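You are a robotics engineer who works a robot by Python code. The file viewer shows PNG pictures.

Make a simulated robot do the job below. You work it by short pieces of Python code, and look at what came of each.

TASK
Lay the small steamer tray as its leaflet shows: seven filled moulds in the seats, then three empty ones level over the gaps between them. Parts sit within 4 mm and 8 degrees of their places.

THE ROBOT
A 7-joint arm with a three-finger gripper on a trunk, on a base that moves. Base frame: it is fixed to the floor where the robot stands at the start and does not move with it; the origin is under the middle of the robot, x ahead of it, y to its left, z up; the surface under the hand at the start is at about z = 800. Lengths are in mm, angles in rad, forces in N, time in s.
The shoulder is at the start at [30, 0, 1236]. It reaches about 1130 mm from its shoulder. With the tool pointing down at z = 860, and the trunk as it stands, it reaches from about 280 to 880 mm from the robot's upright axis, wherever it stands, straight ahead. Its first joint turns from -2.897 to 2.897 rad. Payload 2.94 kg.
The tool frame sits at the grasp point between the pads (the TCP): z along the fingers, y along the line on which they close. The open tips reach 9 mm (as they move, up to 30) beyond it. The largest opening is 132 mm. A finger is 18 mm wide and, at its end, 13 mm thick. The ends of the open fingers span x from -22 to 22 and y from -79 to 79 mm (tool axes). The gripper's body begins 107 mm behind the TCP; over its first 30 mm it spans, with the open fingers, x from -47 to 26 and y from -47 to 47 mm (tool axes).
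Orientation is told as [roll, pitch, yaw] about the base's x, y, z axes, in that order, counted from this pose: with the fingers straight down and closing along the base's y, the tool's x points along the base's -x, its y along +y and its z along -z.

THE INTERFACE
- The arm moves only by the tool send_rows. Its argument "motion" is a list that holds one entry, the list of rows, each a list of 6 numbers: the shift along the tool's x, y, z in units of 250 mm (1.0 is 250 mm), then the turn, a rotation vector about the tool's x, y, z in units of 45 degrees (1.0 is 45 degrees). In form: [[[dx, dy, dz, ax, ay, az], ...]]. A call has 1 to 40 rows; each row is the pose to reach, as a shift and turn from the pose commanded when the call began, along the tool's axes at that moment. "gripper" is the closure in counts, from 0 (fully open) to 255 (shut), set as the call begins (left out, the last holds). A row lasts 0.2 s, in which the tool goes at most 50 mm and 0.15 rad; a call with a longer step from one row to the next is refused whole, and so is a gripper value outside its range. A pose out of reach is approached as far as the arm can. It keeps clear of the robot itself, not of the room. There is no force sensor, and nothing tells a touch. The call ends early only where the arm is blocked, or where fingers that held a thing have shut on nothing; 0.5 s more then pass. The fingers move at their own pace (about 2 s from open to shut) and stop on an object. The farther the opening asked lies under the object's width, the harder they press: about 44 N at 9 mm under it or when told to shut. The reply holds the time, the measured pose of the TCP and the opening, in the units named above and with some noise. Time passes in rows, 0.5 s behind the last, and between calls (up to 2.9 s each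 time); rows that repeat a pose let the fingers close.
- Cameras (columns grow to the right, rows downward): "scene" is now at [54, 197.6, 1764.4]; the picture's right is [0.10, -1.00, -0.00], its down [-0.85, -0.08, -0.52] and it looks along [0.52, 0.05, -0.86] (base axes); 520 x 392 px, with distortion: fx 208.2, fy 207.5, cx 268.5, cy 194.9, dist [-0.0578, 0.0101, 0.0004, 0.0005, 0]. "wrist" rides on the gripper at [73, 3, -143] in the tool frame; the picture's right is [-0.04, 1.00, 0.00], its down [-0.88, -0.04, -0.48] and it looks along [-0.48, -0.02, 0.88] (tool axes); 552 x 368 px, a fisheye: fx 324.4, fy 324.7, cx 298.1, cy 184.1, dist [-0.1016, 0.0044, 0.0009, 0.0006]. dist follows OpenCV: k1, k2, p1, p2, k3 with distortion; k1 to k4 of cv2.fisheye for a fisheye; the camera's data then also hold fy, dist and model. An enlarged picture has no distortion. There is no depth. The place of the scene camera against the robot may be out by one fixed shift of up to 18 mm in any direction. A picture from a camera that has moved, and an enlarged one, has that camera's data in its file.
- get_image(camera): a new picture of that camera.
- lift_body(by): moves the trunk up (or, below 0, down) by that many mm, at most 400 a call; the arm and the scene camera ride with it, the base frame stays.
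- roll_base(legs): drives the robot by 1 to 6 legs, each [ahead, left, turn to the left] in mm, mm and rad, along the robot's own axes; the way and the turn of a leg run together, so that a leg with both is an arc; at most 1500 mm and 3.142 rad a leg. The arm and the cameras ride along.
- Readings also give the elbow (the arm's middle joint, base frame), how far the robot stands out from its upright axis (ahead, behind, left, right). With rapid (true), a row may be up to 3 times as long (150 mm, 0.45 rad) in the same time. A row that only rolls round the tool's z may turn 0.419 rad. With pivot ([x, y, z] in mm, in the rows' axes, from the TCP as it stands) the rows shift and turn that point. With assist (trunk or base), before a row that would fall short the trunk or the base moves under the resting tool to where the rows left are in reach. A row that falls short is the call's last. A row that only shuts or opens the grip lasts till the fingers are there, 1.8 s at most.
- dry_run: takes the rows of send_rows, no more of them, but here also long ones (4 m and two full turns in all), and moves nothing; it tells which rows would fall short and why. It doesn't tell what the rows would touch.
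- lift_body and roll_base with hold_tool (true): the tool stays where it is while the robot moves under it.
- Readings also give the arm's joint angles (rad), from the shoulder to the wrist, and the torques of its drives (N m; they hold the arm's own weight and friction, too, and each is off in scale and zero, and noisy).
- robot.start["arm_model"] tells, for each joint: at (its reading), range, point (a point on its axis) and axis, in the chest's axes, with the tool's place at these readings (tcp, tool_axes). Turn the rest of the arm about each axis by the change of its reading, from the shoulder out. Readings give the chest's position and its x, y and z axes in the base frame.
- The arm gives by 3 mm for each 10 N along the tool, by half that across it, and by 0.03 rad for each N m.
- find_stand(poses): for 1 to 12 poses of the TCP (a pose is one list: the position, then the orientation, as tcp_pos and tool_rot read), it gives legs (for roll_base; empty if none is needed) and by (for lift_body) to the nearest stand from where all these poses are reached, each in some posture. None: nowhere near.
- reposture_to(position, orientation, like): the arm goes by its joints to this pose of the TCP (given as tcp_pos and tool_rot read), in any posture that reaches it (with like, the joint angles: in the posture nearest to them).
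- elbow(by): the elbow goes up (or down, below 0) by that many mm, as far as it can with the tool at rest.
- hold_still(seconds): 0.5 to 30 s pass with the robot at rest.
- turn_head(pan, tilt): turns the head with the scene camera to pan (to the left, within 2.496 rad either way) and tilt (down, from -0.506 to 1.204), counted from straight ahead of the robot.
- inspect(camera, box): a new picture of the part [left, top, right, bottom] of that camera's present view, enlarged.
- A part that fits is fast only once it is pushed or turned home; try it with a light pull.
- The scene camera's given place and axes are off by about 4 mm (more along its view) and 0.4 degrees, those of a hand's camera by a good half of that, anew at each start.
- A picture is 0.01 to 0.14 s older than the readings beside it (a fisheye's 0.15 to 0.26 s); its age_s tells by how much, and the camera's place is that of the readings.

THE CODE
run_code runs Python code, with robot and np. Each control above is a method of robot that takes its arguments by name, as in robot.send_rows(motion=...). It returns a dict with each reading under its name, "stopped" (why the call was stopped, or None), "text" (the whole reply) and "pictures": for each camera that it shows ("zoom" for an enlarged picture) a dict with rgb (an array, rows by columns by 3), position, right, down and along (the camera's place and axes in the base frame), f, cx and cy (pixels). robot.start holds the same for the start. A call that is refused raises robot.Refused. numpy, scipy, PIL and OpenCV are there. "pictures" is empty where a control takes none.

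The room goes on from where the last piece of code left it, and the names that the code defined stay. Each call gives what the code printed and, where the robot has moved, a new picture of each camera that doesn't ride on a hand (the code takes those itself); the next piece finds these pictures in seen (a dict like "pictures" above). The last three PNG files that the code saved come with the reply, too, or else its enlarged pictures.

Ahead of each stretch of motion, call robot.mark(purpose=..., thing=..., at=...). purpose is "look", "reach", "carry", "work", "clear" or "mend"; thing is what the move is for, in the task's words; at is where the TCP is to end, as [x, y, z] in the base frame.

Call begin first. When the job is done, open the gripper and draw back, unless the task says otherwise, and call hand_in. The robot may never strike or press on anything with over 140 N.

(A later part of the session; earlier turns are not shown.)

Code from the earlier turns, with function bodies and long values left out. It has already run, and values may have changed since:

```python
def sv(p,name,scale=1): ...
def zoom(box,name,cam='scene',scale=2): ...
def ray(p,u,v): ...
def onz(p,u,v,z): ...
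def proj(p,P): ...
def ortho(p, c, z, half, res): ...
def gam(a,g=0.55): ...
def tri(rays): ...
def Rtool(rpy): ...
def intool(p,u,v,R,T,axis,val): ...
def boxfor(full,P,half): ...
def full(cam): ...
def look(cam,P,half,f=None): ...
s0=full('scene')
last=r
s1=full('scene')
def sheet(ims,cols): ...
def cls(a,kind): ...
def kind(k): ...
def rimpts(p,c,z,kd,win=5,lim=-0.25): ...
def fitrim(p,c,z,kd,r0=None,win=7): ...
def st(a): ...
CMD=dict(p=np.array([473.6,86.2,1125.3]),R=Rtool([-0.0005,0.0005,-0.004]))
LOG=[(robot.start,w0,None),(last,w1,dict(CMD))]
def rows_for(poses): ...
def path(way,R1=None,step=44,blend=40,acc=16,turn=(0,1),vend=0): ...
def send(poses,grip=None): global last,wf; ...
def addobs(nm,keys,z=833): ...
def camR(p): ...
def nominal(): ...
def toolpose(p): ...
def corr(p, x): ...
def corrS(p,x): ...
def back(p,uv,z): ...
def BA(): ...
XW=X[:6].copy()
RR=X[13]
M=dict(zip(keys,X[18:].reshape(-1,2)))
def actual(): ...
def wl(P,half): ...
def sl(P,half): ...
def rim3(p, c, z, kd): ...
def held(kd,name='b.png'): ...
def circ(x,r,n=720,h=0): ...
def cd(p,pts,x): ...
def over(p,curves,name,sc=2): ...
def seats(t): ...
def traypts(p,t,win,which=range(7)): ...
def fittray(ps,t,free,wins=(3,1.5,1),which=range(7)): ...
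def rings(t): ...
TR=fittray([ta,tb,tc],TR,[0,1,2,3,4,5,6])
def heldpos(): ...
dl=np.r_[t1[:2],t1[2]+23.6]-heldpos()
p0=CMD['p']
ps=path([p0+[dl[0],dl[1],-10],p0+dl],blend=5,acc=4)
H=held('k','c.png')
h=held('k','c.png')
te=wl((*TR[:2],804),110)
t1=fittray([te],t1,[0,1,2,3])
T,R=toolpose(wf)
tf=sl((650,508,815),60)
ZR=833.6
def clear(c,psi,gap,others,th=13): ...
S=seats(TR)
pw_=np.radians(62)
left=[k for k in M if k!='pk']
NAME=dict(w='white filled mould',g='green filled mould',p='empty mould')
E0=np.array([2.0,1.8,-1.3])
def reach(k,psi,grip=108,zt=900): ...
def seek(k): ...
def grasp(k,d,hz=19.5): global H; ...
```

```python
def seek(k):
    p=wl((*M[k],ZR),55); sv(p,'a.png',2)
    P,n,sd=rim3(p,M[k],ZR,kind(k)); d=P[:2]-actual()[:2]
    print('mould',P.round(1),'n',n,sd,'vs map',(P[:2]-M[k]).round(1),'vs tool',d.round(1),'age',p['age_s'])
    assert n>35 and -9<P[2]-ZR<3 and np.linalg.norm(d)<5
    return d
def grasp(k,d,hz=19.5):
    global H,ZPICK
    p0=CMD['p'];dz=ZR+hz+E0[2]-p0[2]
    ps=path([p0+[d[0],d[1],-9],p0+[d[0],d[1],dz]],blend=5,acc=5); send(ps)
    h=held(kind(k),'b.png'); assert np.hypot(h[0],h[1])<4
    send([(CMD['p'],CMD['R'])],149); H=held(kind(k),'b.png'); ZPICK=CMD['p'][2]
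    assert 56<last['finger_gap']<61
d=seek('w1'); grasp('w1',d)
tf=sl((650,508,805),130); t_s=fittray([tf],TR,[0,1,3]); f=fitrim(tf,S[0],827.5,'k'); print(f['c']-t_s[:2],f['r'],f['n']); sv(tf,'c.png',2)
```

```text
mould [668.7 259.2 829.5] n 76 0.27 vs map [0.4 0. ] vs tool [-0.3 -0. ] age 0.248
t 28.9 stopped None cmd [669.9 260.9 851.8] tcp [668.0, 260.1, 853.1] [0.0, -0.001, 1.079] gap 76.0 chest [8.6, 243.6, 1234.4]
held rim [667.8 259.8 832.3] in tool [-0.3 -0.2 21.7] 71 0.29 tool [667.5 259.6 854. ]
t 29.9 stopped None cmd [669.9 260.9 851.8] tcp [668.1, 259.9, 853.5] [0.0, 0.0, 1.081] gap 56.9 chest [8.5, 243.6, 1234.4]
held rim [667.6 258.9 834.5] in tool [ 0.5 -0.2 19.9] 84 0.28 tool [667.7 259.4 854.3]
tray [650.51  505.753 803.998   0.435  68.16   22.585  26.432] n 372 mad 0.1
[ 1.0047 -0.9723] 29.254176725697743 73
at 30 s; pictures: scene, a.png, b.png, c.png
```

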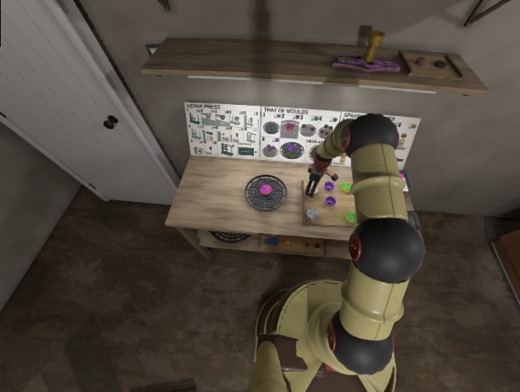

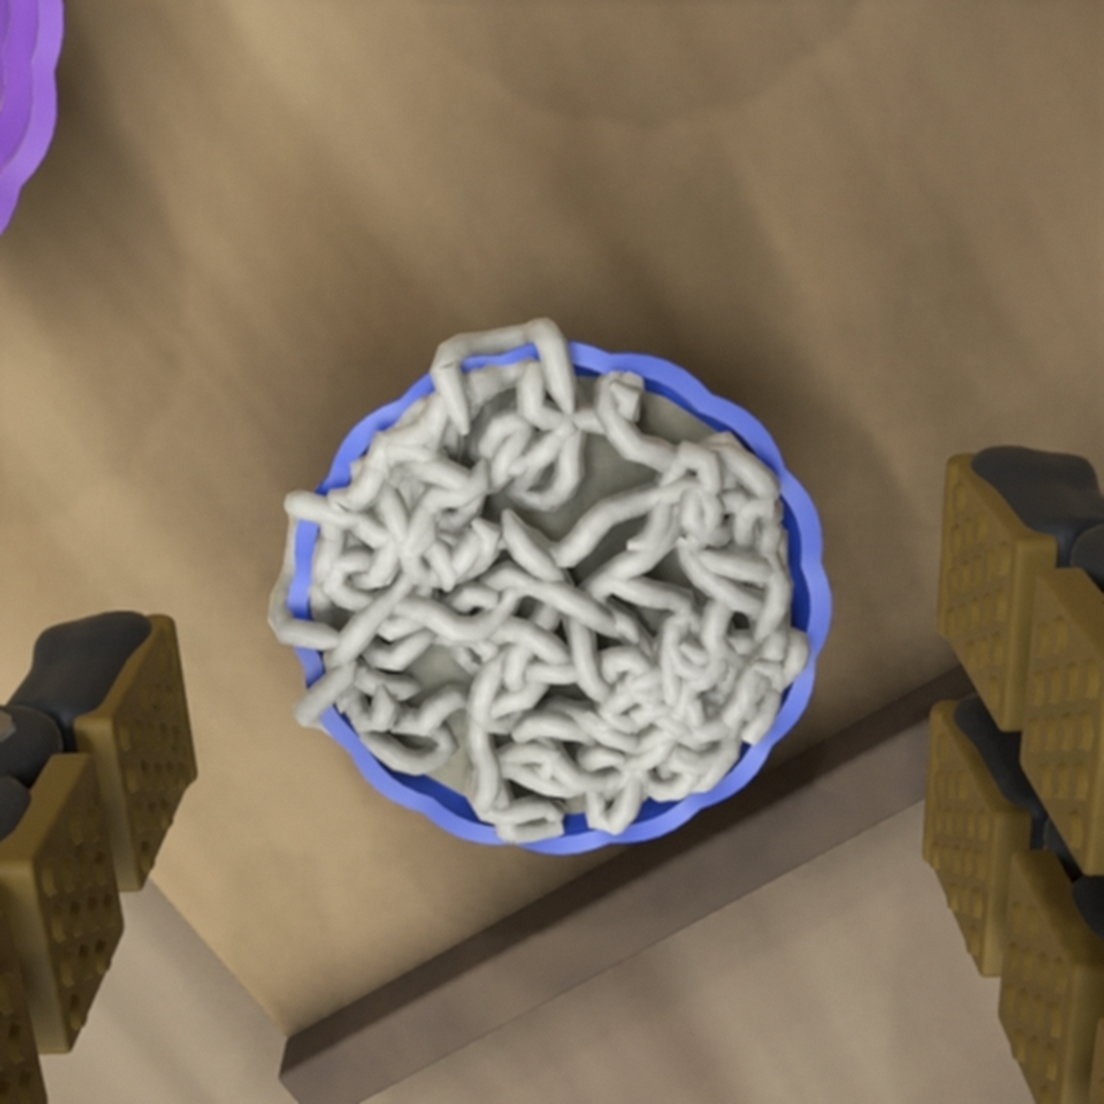

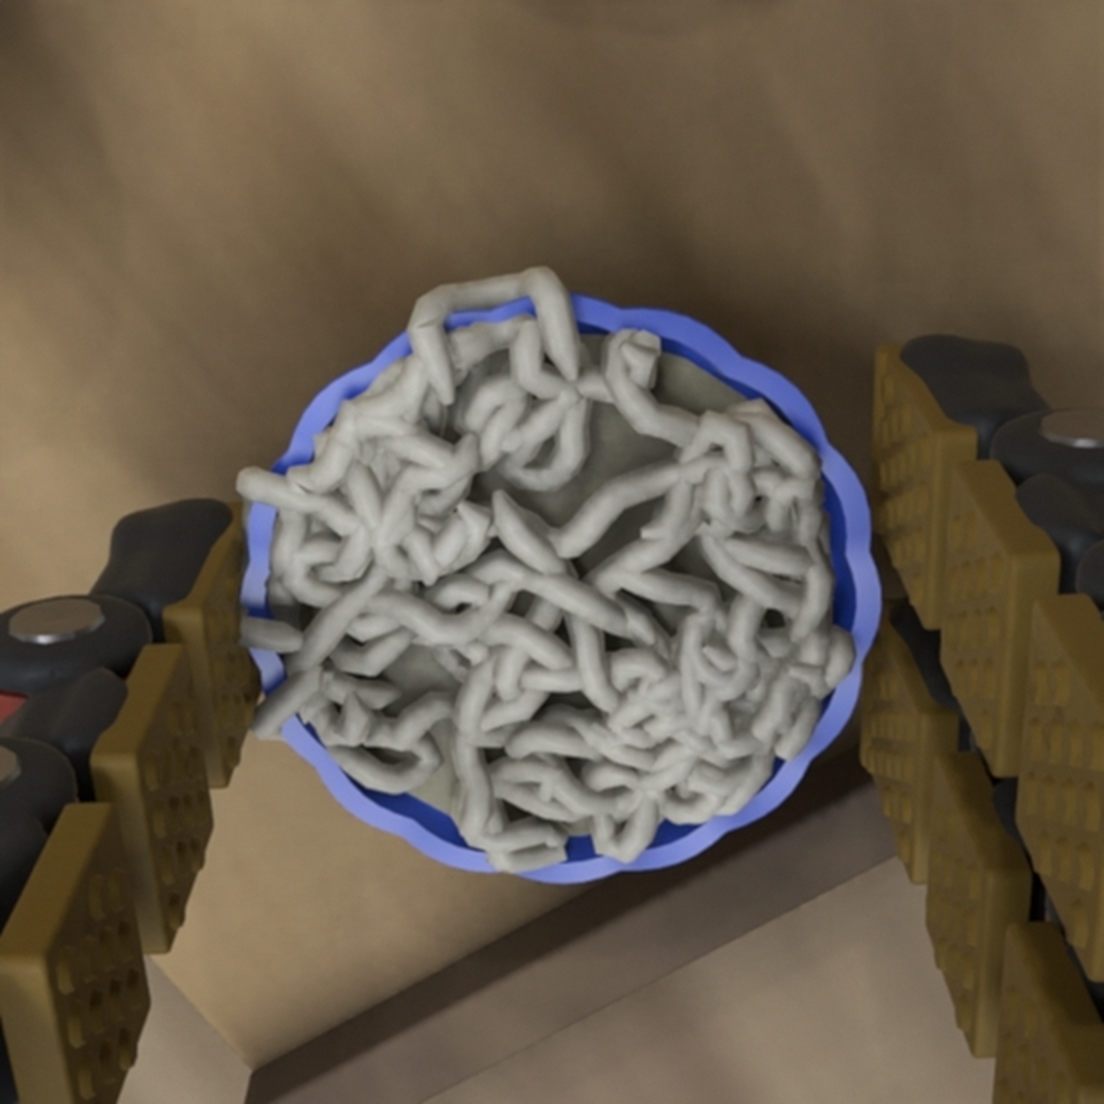

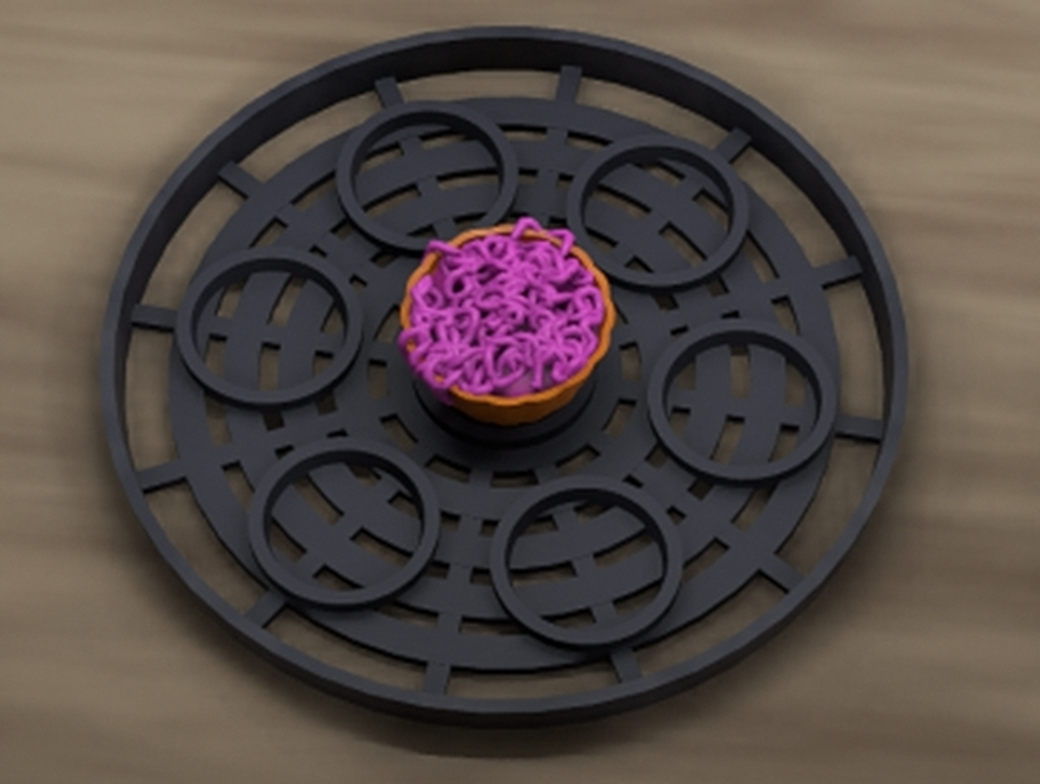

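```python
ET=np.array([0.3,0.75])
def carry(k,xy,psi,dz=-3.8,hov=24,zt=918):
    global ZPL
    R1=Rtool([0,0,psi]); ZPL=ZPICK+dz
    t_=np.r_[xy+ET-(R1@H)[:2],ZPL+hov]
    robot.mark(purpose='carry',thing=NAME[k[0]],at=[float(t_[0]),float(t_[1]),float(ZPL+1.3)])
    p0=CMD['p']
    ps=path([(p0[0],p0[1],max(zt,925)),(t_[0],t_[1],zt),t_],R1,blend=[36,26],acc=12,turn=(0.12,0.9)); send(ps+ps[-1:])
def aim(k,i,empty):
    global H,t1
    H=held(kind(k),'c.png')
    te=wl((*TR[:2],804),112)
    t0=TR.copy();t0[:2]+=[-1,-1]
    t1=fittray([te],t0,[0,1,2,3],which=empty); over(te,rings(t1),'b.png')
    d=seats(t1)[i]-heldpos()[:2]; print('to seat',d.round(2),'rim over ring',(heldpos()[2]-t1[2]).round(1),'ET',(CMD['p'][:2]+d+(CMD['R']@H)[:2]-S[i]).round(2))
    return d
carry('w1',S[2],pw_); d=aim('w1',2,[1,2,3,4,5,6])
```

```text
t 32.8 stopped None cmd [657.2 575.2 872. ] tcp [654.6, 574.1, 871.9] [0.001, 0.002, 1.078] gap 56.9 chest [7.2, 246.7, 1235.8]
held rim [653.2 572.  851.7] in tool [ 0.5  0.2 20. ] 91 0.34 tool [653.6 572.4 871.7]
tray [647.565 504.2   797.792   0.433  68.16   22.585  26.432] n 227 mad 0.1
to seat [0.54 0.09] rim over ring 53.9 ET [0.45 1.04]
at 33 s; pictures: scene, c.png, b.png
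```

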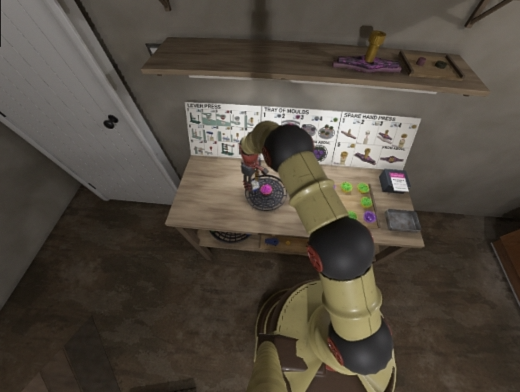

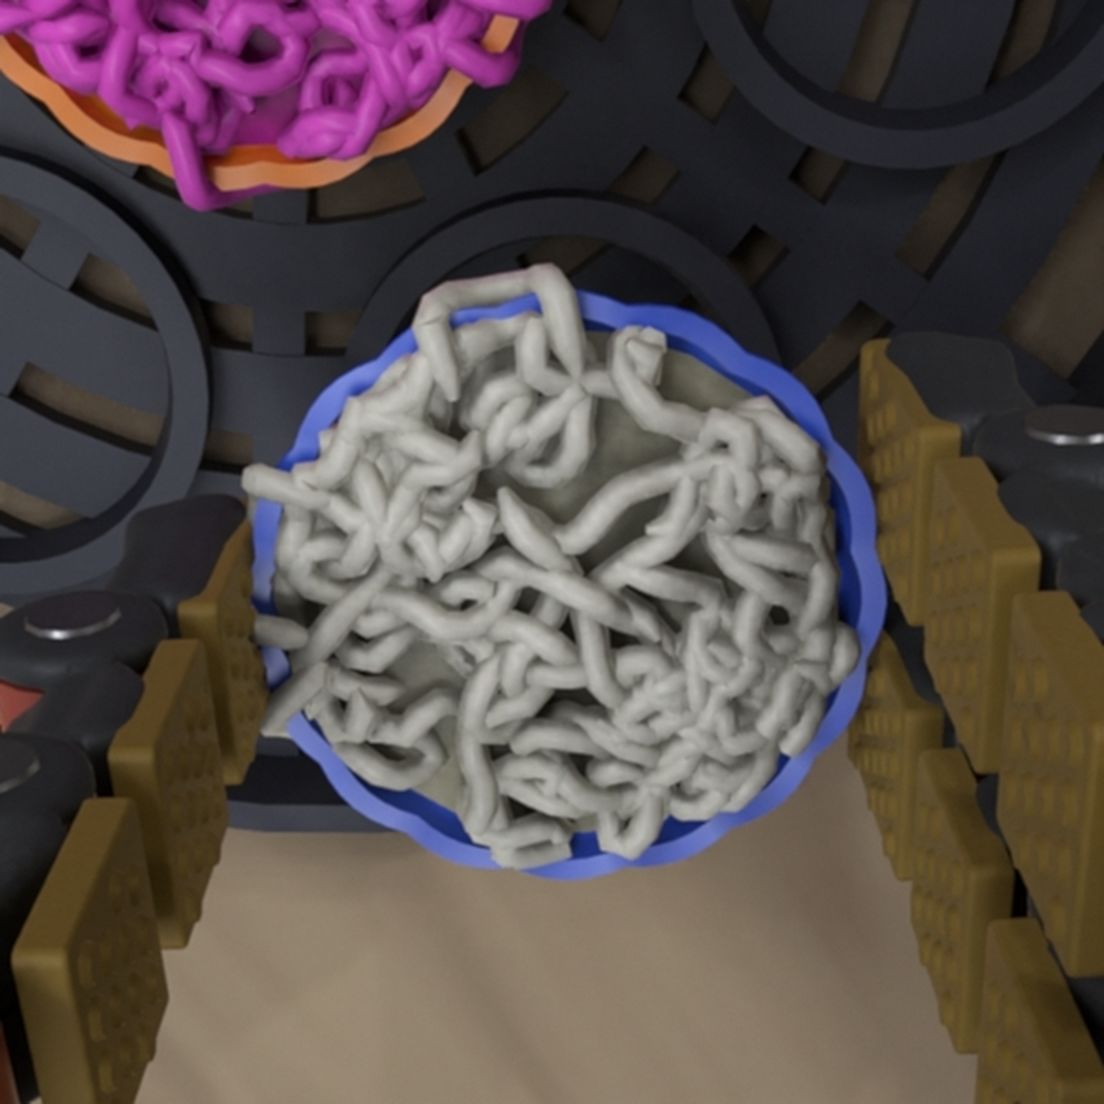

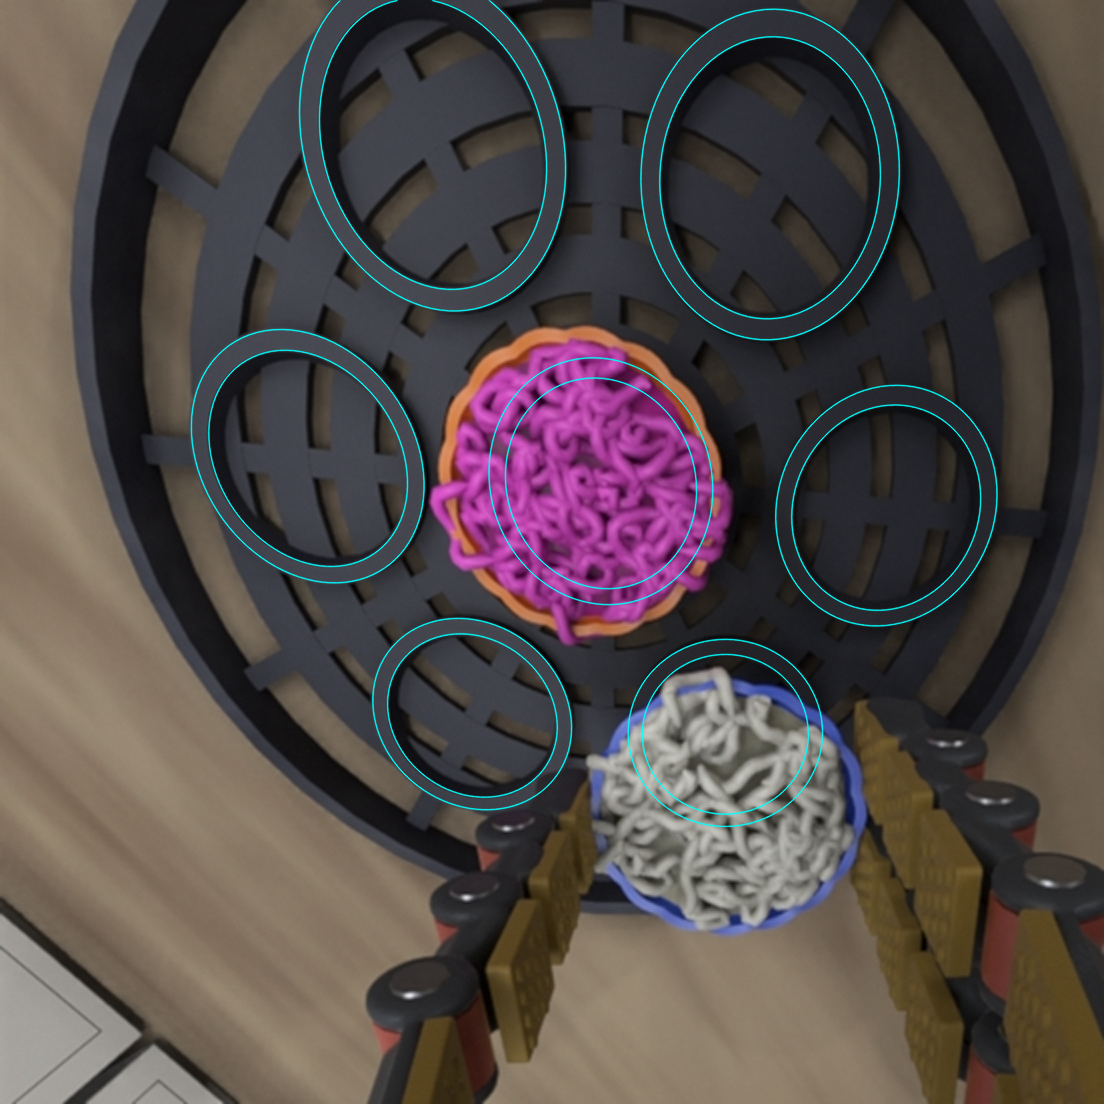

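```python
def lower(d,dz=0):
    p0=CMD['p']
    ps=path([p0+[d[0],d[1],-8],np.r_[p0[:2]+d,ZPL+dz]],blend=4,acc=4); send(ps)
def release(k,grip=126):
    robot.mark(purpose='clear',thing=NAME[k[0]],at=actual().tolist())
    send([(CMD['p'],CMD['R'])],grip)
lower(d,0.3); d=aim('w1',2,[1,2,3,4,5,6])
assert np.linalg.norm(d)<2.5
release('w1'); d=aim('w1',2,[1,2,3,4,5,6])
```

```text
t 34.1 stopped None cmd [657.7 575.3 848.3] tcp [655.9, 574.5, 849.8] [0.001, 0.002, 1.078] gap 56.9 chest [7.2, 246.8, 1235.8]
held rim [655.4 574.2 830.4] in tool [ 0.4  0.2 19.9] 107 0.33 tool [655.8 574.4 850.2]
tray [648.763 505.664 803.961   0.432  68.16   22.585  26.432] n 228 mad 0.1
to seat [-0.44 -0.7 ] rim over ring 26.4 ET [0.06 0.48]
t 35.1 stopped None cmd [657.7 575.3 848.3] tcp [656.2, 574.4, 849.9] [0.001, 0.002, 1.078] gap 66.3 chest [7.1, 246.8, 1235.8]
held rim [655.6 573.9 830.4] in tool [ 0.6  0.2 19.8] 101 0.27 tool [656.1 574.4 850.2]
tray [648.63  506.132 806.415   0.432  68.16   22.585  26.432] n 228 mad 0.09
to seat [-0.7   0.06] rim over ring 24.0 ET [-0.34  1.  ]
at 35 s; pictures: scene, c.png, b.png
```

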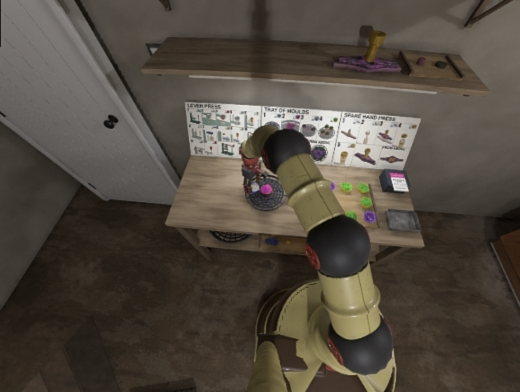

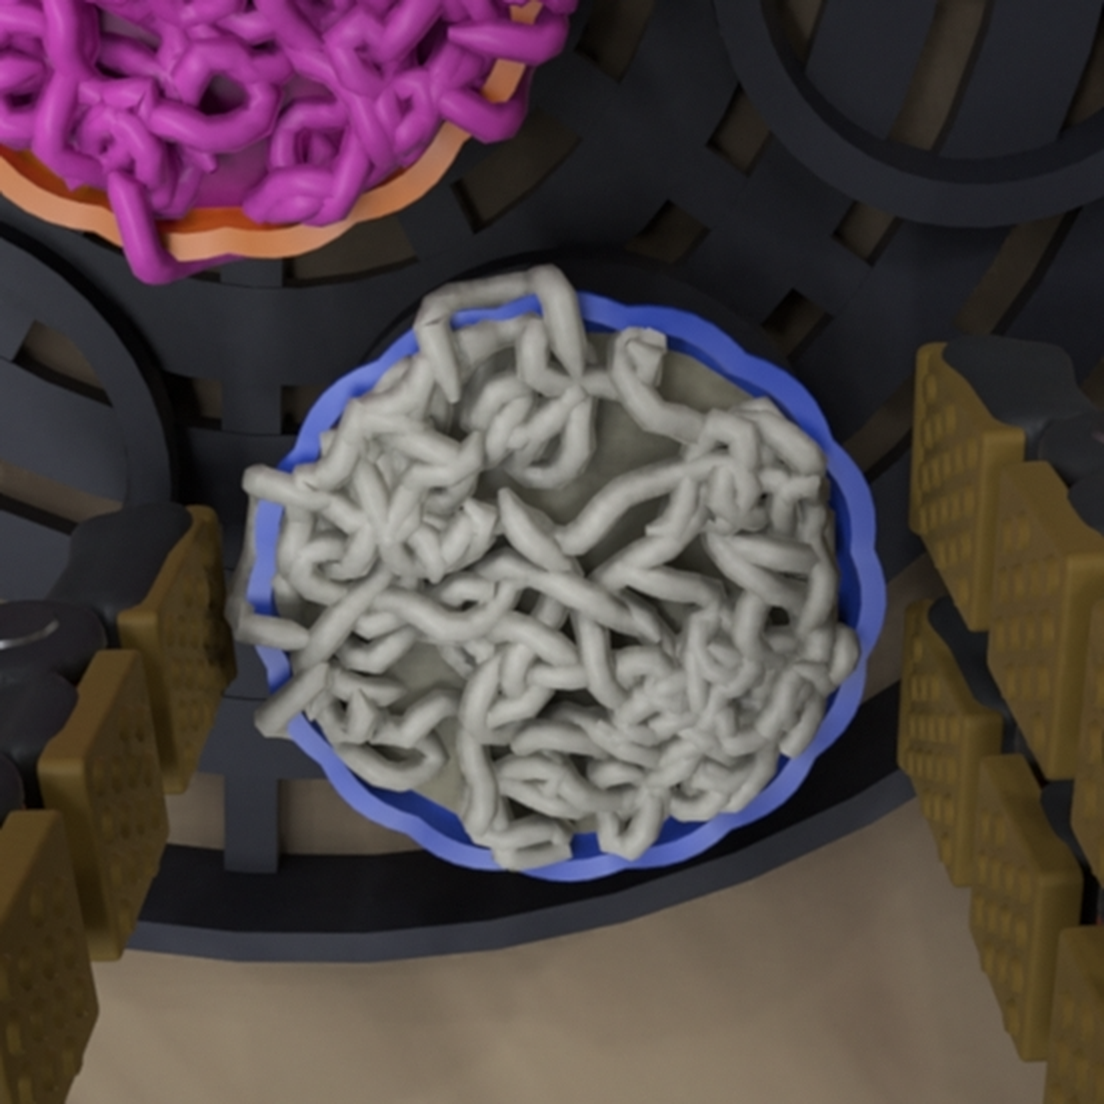

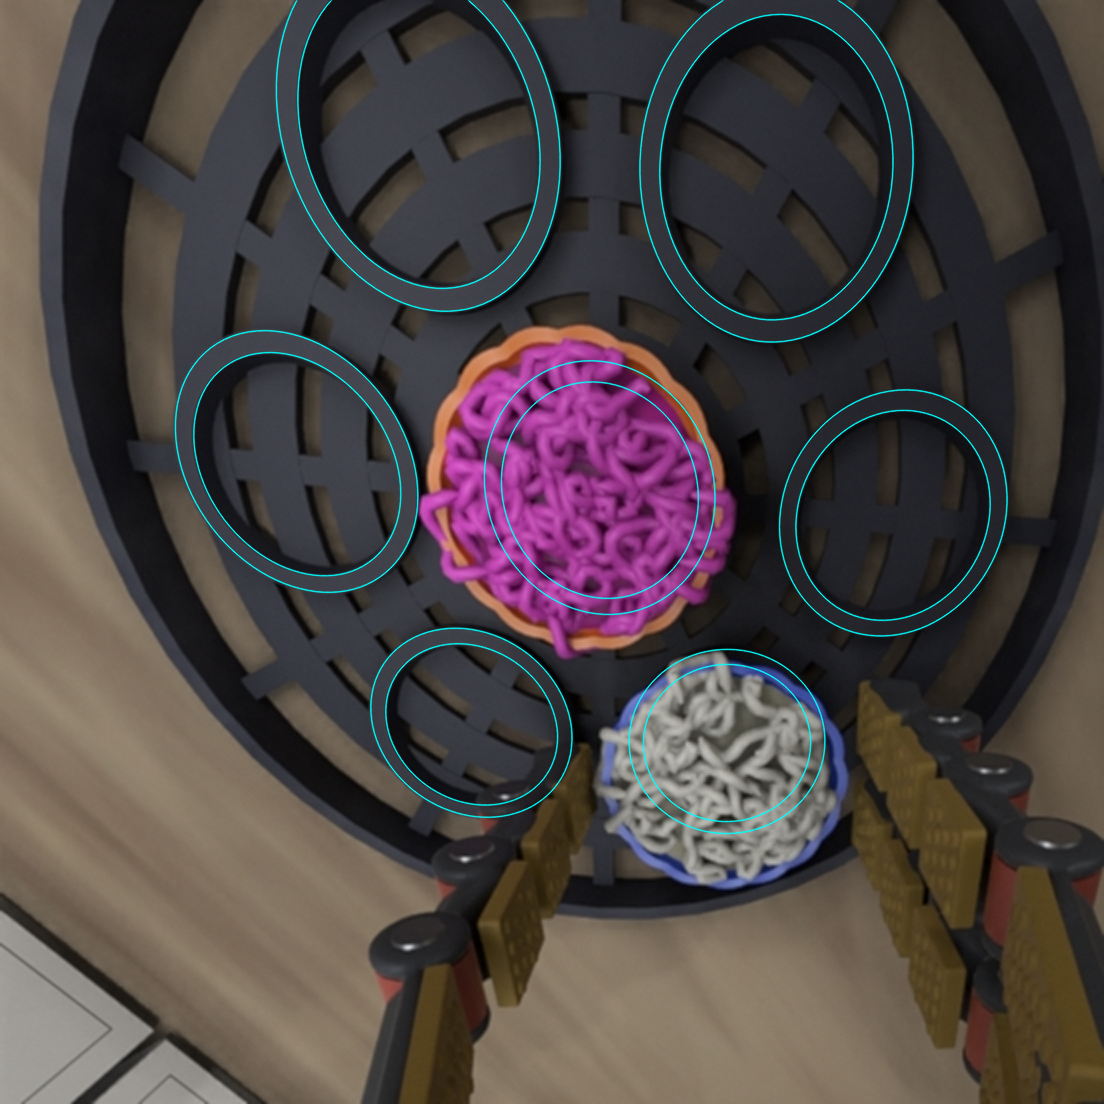

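```python
ET=np.array([0.0,0.8])
d=reach('w2',pw_); grasp('w2',d)
carry('w2',S[5],pw_,dz=-3.5,zt=905); d=aim('w2',5,[1,3,4,5,6])
```

```text
t 38.1 stopped None cmd [530.  261.8 873.8] tcp [527.5, 260.9, 873.5] [0.002, 0.003, 1.079] gap 76.5 chest [6.3, 243.9, 1233.7]
mould [527.6 260.3 832.4] n 104 0.27 vs map [-0.3  0.3] vs tool [-0.8 -0.8] age 0.23
t 39.4 stopped None cmd [529.2 261.  851.8] tcp [527.6, 260.2, 854.7] [0.002, 0.003, 1.079] gap 76.5 chest [6.4, 243.8, 1233.7]
held rim [527.7 260.9 831.9] in tool [-0.2  0.1 21.2] 98 0.27 tool [527.7 260.7 853.1]
t 40.4 stopped None cmd [529.2 261.  851.8] tcp [527.2, 259.2, 853.7] [0.002, 0.005, 1.078] gap 57.6 chest [6.3, 243.8, 1233.7]
held rim [527.8 261.4 832.5] in tool [-1.   0.4 20.1] 100 0.27 tool [527.8 260.4 852.5]
t 42.9 stopped None cmd [644.6 437.9 872.3] tcp [642.9, 434.5, 872.6] [0.002, 0.006, 1.08] gap 57.6 chest [8.5, 245.6, 1235.0]
held rim [642.5 436.  854. ] in tool [-0.9  0.3 19.9] 102 0.3 tool [642.5 435.2 873.9]
tray [649.688 505.326 802.237   0.436  68.16   22.585  26.432] n 142 mad 0.1
to seat [1.28 1.44] rim over ring 51.8 ET [1.29 2.11]
at 43 s; pictures: scene, a.png, c.png, b.png
```

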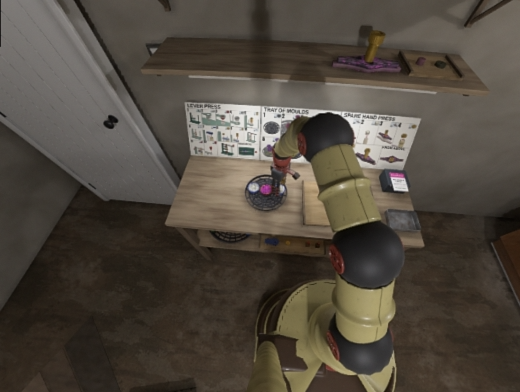

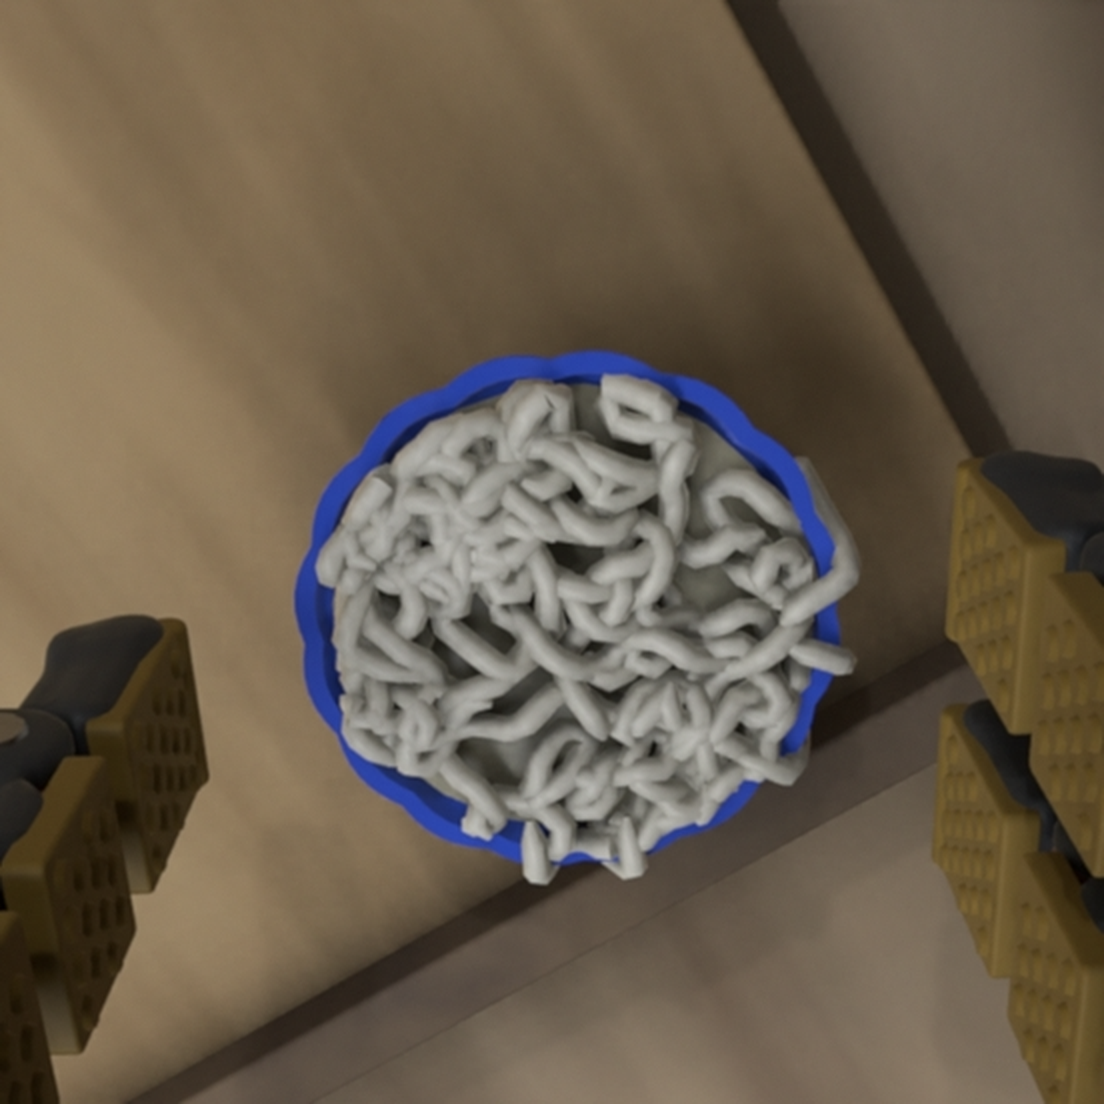

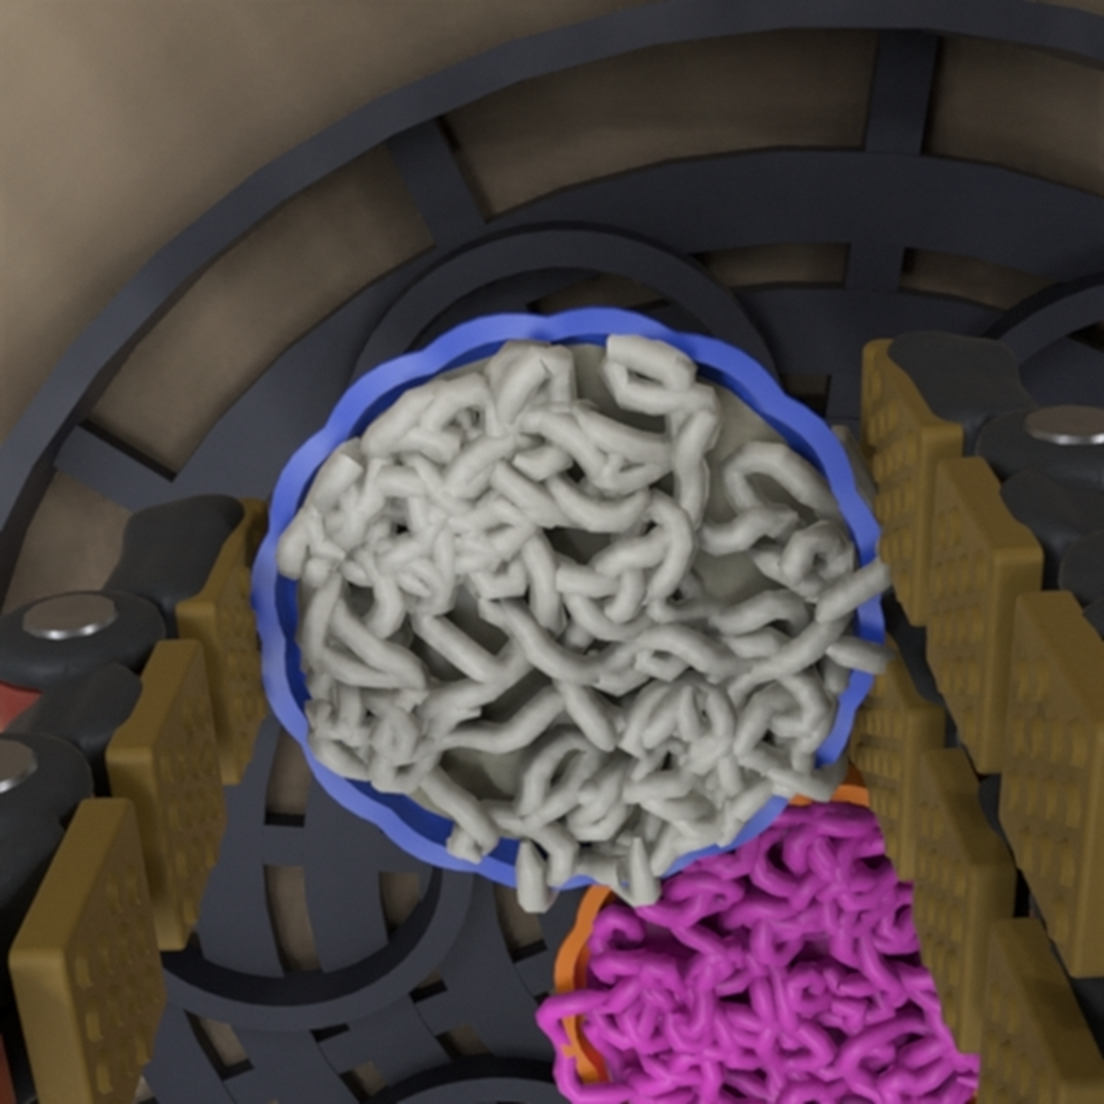

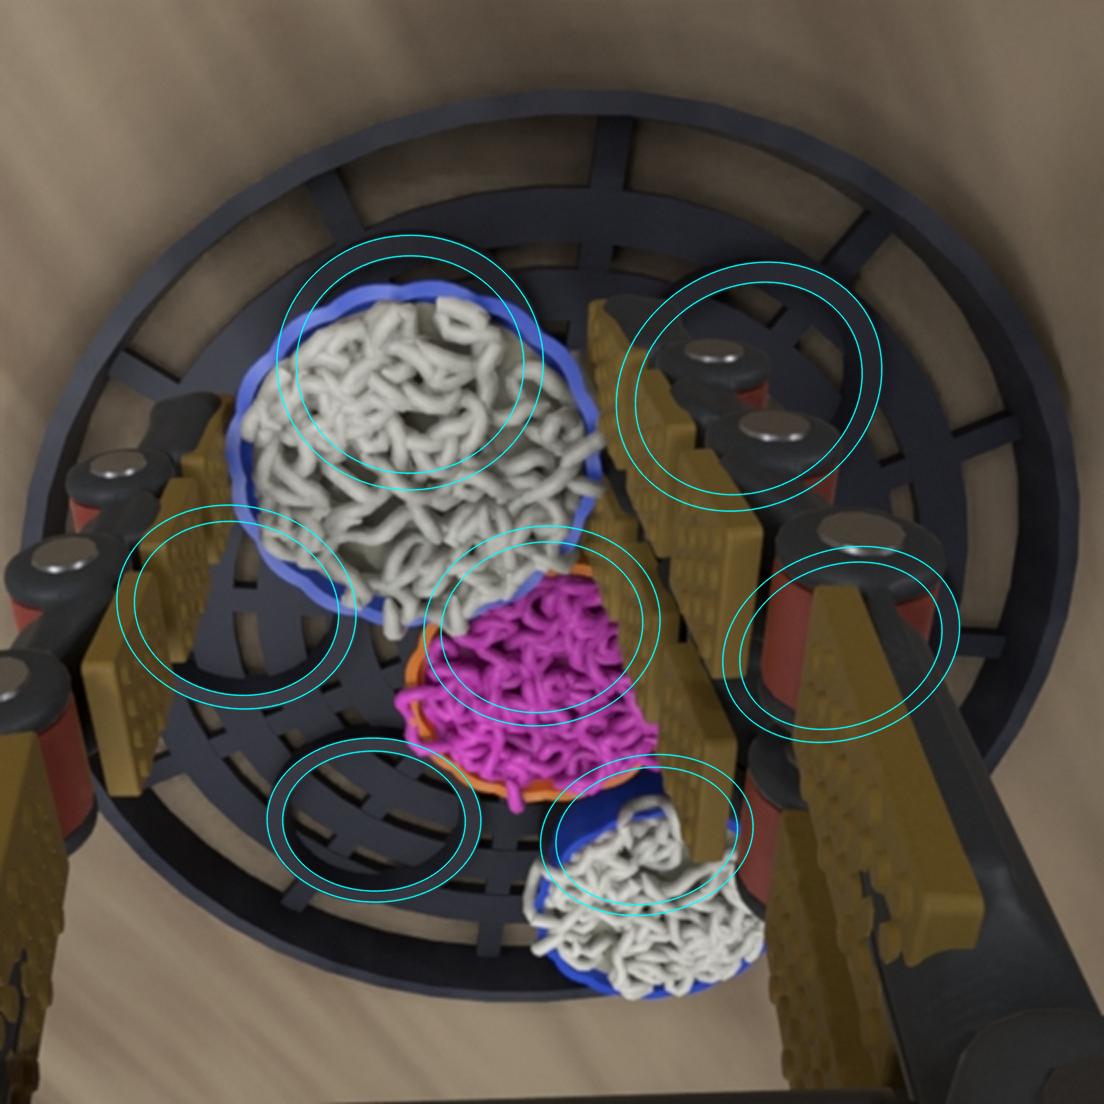

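```python
lower(np.array([0.5,1.0]),-0.3); d=aim('w2',5,[1,3,4,5,6])
assert np.linalg.norm(d)<2.5
release('w2'); d=aim('w2',5,[1,3,4,5,6])
for i,oth in [(6,[0,5]),(1,[0,2,6]),(4,[0,5]),(3,[0,2,4])]:
    print(i,[(a,clear(S[i],np.radians(a),64,[S[j] for j in oth])) for a in range(-45,40,5)])
```

```text
t 44.4 stopped None cmd [645.1 438.9 848. ] tcp [643.0, 437.6, 849.4] [0.002, 0.007, 1.079] gap 57.6 chest [8.3, 245.8, 1235.0]
held rim [642.6 438.3 829.6] in tool [-1.   0.3 19.8] 102 0.29 tool [642.6 437.3 849.4]
tray [649.074 505.12  804.359   0.435  68.16   22.585  26.432] n 164 mad 0.09
to seat [ 0.4  -1.02] rim over ring 25.2 ET [0.94 0.73]
t 45.3 stopped None cmd [645.1 438.9 848. ] tcp [643.3, 437.4, 849.5] [0.004, 0.006, 1.081] gap 66.7 chest [8.4, 245.8, 1235.0]
held rim [642.8 437.8 829.3] in tool [-0.6  0.3 20.2] 98 0.27 tool [642.9 437.2 849.5]
tray [648.929 505.317 805.223   0.434  68.16   22.585  26.432] n 159 mad 0.09
to seat [-0.01 -0.36] rim over ring 24.1 ET [0.43 1.1 ]
6 [(-45, np.float64(-6.1)), (-40, np.float64(-4.0)), (-35, np.float64(-1.2)), (-30, np.float64(2.0)), (-25, np.float64(5.6)), (-20, np.float64(9.4)), (-15, np.float64(12.9)), (-10, np.float64(9.9)), (-5, np.float64(7.0)), (0, np.float64(3.8)), (5, np.float64(0.1)), (10, np.float64(-3.7)), (15, np.float64(-7.1)), (20, np.float64(-9.8)), (25, np.float64(-11.5)), (30, np.float64(-11.9)), (35, np.float64(-10.9))]
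1 [(-45, np.float64(-6.1)), (-40, np.float64(-4.0)), (-35, np.float64(-1.3)), (-30, np.float64(-4.1)), (-25, np.float64(-6.2)), (-20, np.float64(-7.5)), (-15, np.float64(-7.7)), (-10, np.float64(-7.1)), (-5, np.float64(-6.8)), (0, np.float64(-7.1)), (5, np.float64(-7.7)), (10, np.float64(-7.4)), (15, np.float64(-7.1)), (20, np.float64(-9.8)), (25, np.float64(-11.5)), (30, np.float64(-11.9)), (35, np.float64(-10.9))]
4 [(-45, np.float64(-10.9)), (-40, np.float64(-11.9)), (-35, np.float64(-11.5)), (-30, np.float64(-9.7)), (-25, np.float64(-7.0)), (-20, np.float64(-3.5)), (-15, np.float64(0.3)), (-10, np.float64(3.9)), (-5, np.float64(7.1)), (0, np.float64(10.0)), (5, np.float64(13.0)), (10, np.float64(9.3)), (15, np.float64(5.5)), (20, np.float64(1.9)), (25, np.float64(-1.3)), (30, np.float64(-4.1)), (35, np.float64(-6.2))]
3 [(-45, np.float64(-10.9)), (-40, np.float64(-11.9)), (-35, np.float64(-11.5)), (-30, np.float64(-9.7)), (-25, np.float64(-7.0)), (-20, np.float64(-7.5)), (-15, np.float64(-7.7)), (-10, np.float64(-7.1)), (-5, np.float64(-6.8)), (0, np.float64(-7.1)), (5, np.float64(-7.7)), (10, np.float64(-7.4)), (15, np.float64(-6.1)), (20, np.float64(-4.0)), (25, np.float64(-1.3)), (30, np.float64(-4.1)), (35, np.float64(-6.2))]
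at 45 s; pictures: scene, c.png, b.png
```

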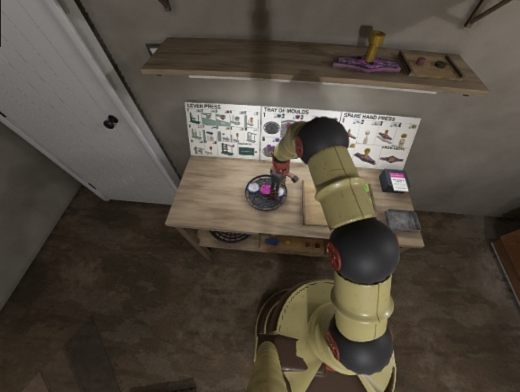

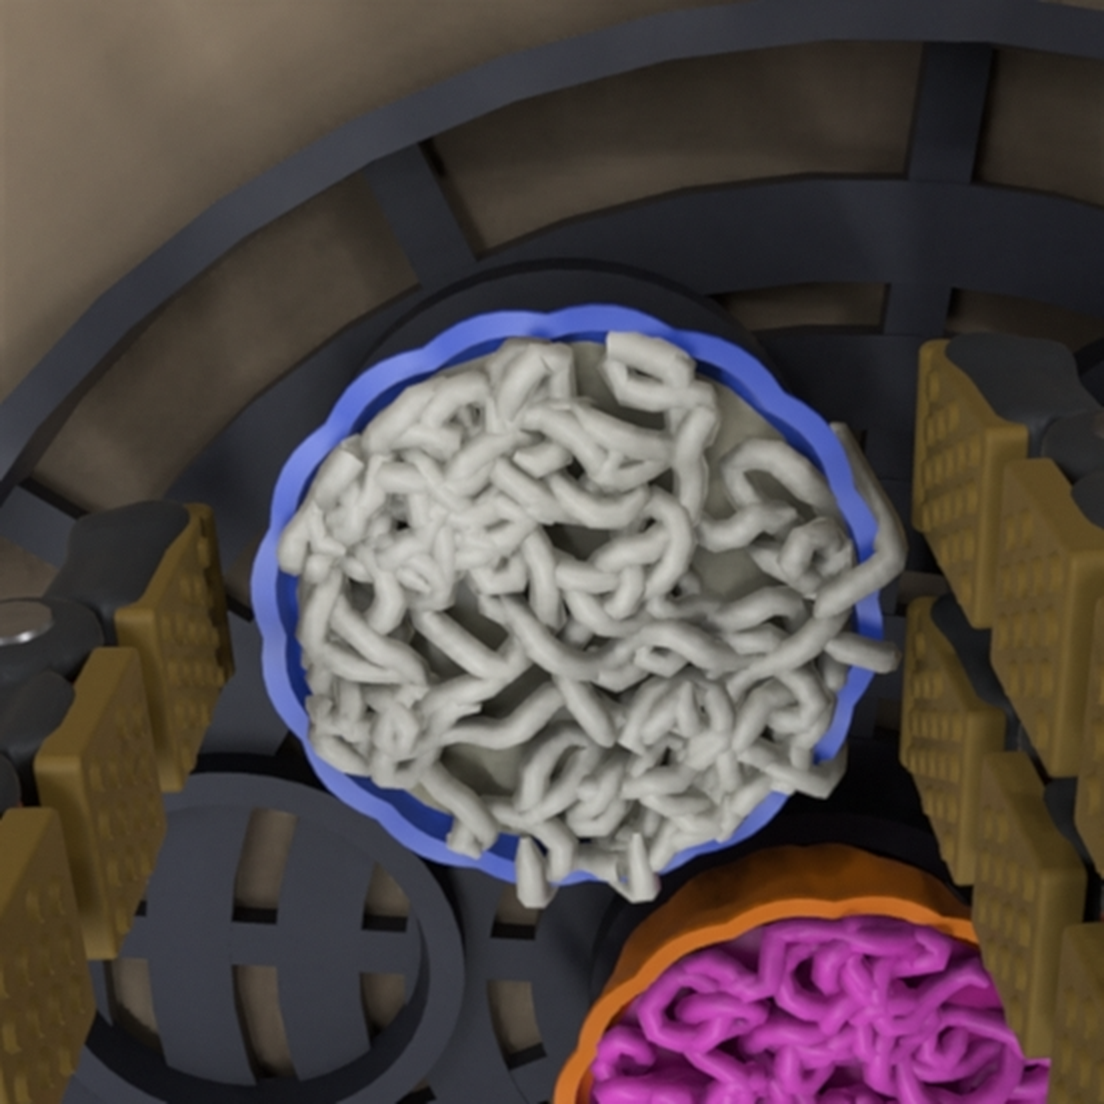

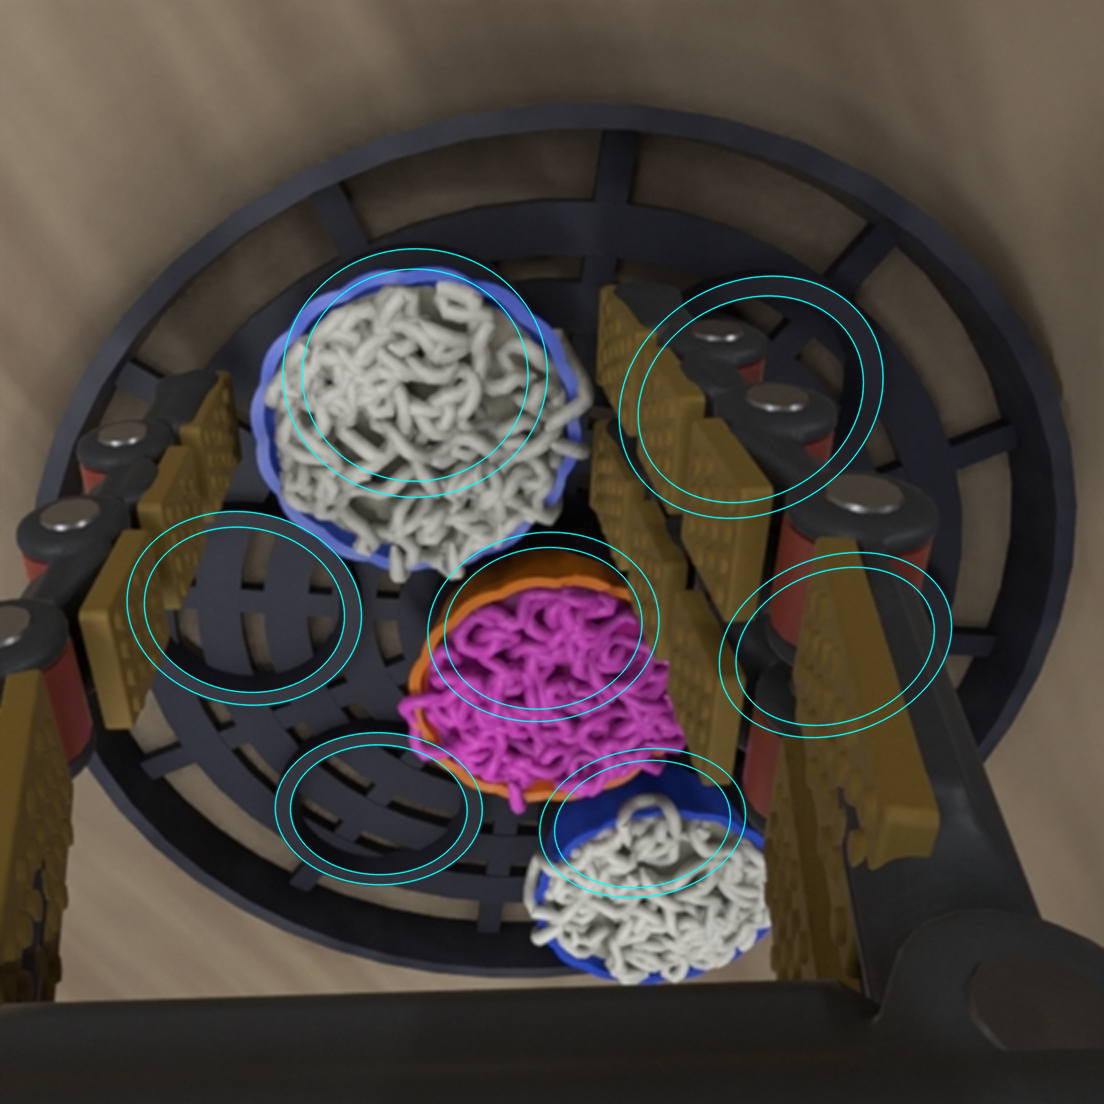

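```python
print(tri([ray(s0,86,68),ray(s1,141,70)]),tri([ray(s0,423,88),ray(s1,487,89)]))
ff=full('scene'); za=zoom([200,30,400,180],'a.png')
for r_,w_,c_ in LOG[-8:]: print(r_['tcp_pos'],r_['elbow'])
print(robot.dry_run(motion=[rows_for([((708,77,925),Rtool([0,0,-0.26])),((712,535,918),Rtool([0,0,-0.6])),((712,535,848),Rtool([0,0,-0.6]))])])['text'])
```

```text
(array([ 822.3141, 1011.4205, 1355.6165]), [1.88, 1.88]) (array([ 848.345 , -308.9242, 1338.2742]), [8.21, 8.21])
[655.9, 574.5, 849.8] [379.3, 425.5, 1405.9]
[656.2, 574.4, 849.9] [379.2, 429.3, 1404.7]
[527.5, 260.9, 873.5] [330.1, 252.9, 1512.1]
[527.6, 260.2, 854.7] [338.8, 251.8, 1499.2]
[527.2, 259.2, 853.7] [341.8, 255.9, 1499.0]
[642.9, 434.5, 872.6] [377.5, 347.9, 1454.8]
[643.0, 437.6, 849.4] [381.9, 354.0, 1441.0]
[643.3, 437.4, 849.5] [381.9, 354.0, 1441.0]
every row is in reach
at 45 s; pictures: scene, a.png
```

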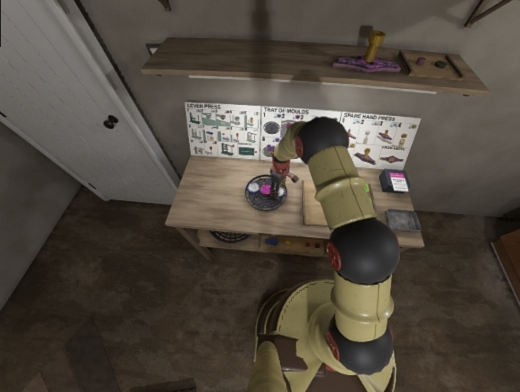

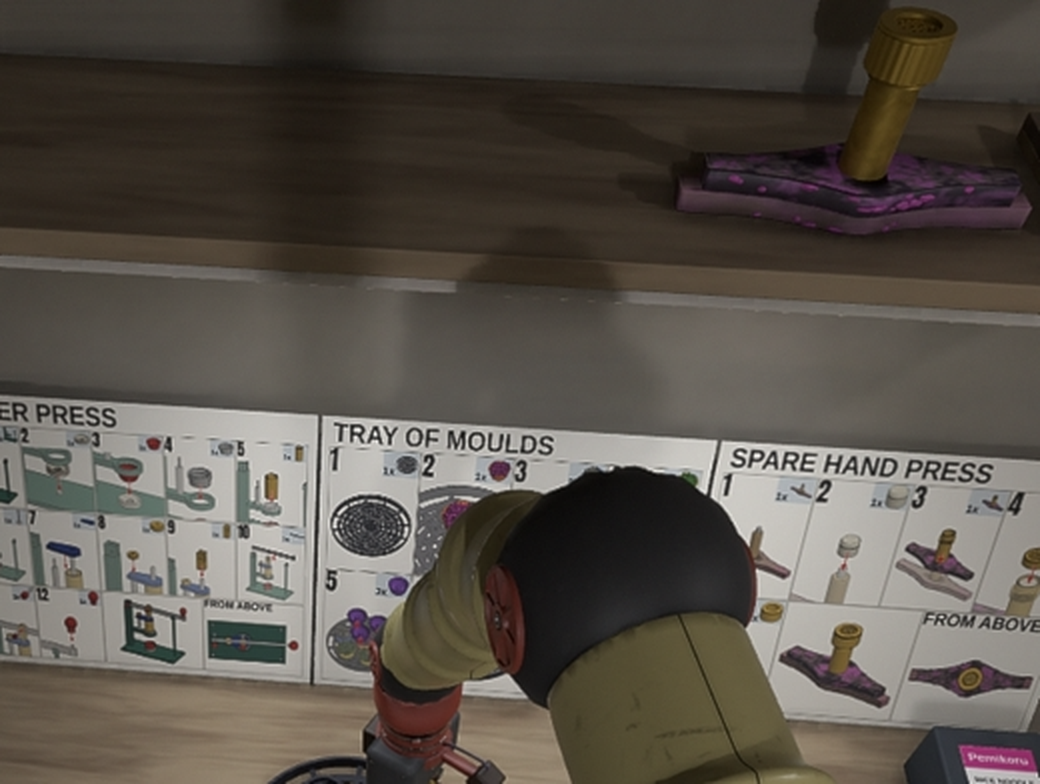

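```python
ET=np.array([0.2,0.9])
pg=np.radians(-15)
d=reach('g1',pg); grasp('g1',d)
carry('g1',S[6]+[0.3,-0.9],pg,dz=-3.8); d=aim('g1',6,[1,3,4,6])
```

```text
t 50.2 stopped None cmd [707.8  79.  873.8] tcp [706.4, 78.3, 875.5] [-0.004, -0.001, -0.263] gap 75.5 chest [7.7, 241.4, 1235.2]
mould [704.7  77.1 833.5] n 75 0.28 vs map [-1.  -0.1] vs tool [1.1 0.2] age 0.239
t 51.5 stopped None cmd [708.9  79.2 851.8] tcp [706.2, 77.6, 852.0] [-0.002, 0.0, -0.261] gap 75.5 chest [7.7, 241.3, 1235.2]
held rim [707.   75.5 831.8] in tool [-0.  -0.8 20.4] 79 0.28 tool [707.2  76.4 852.2]
t 52.5 stopped None cmd [708.9  79.2 851.8] tcp [706.3, 78.1, 852.2] [-0.001, 0.003, -0.263] gap 56.6 chest [7.7, 241.3, 1235.2]
held rim [707.6  76.3 832.7] in tool [-0.3 -0.4 19.7] 64 0.26 tool [707.4  76.9 852.4]
t 56.5 stopped None cmd [706.9 467.3 872. ] tcp [705.0, 464.9, 872.5] [-0.003, 0.003, -0.263] gap 56.6 chest [8.1, 245.8, 1234.8]
held rim [703.6 464.8 852.9] in tool [-0.1 -0.  19.2] 63 0.26 tool [703.6 464.9 872.1]
tray [647.934 503.768 804.564   0.431  68.16   22.585  26.432] n 108 mad 0.01
to seat [-0.05 -0.44] rim over ring 48.3 ET [ 0.33 -0.02]
at 57 s; pictures: scene, a.png, c.png, b.png
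```

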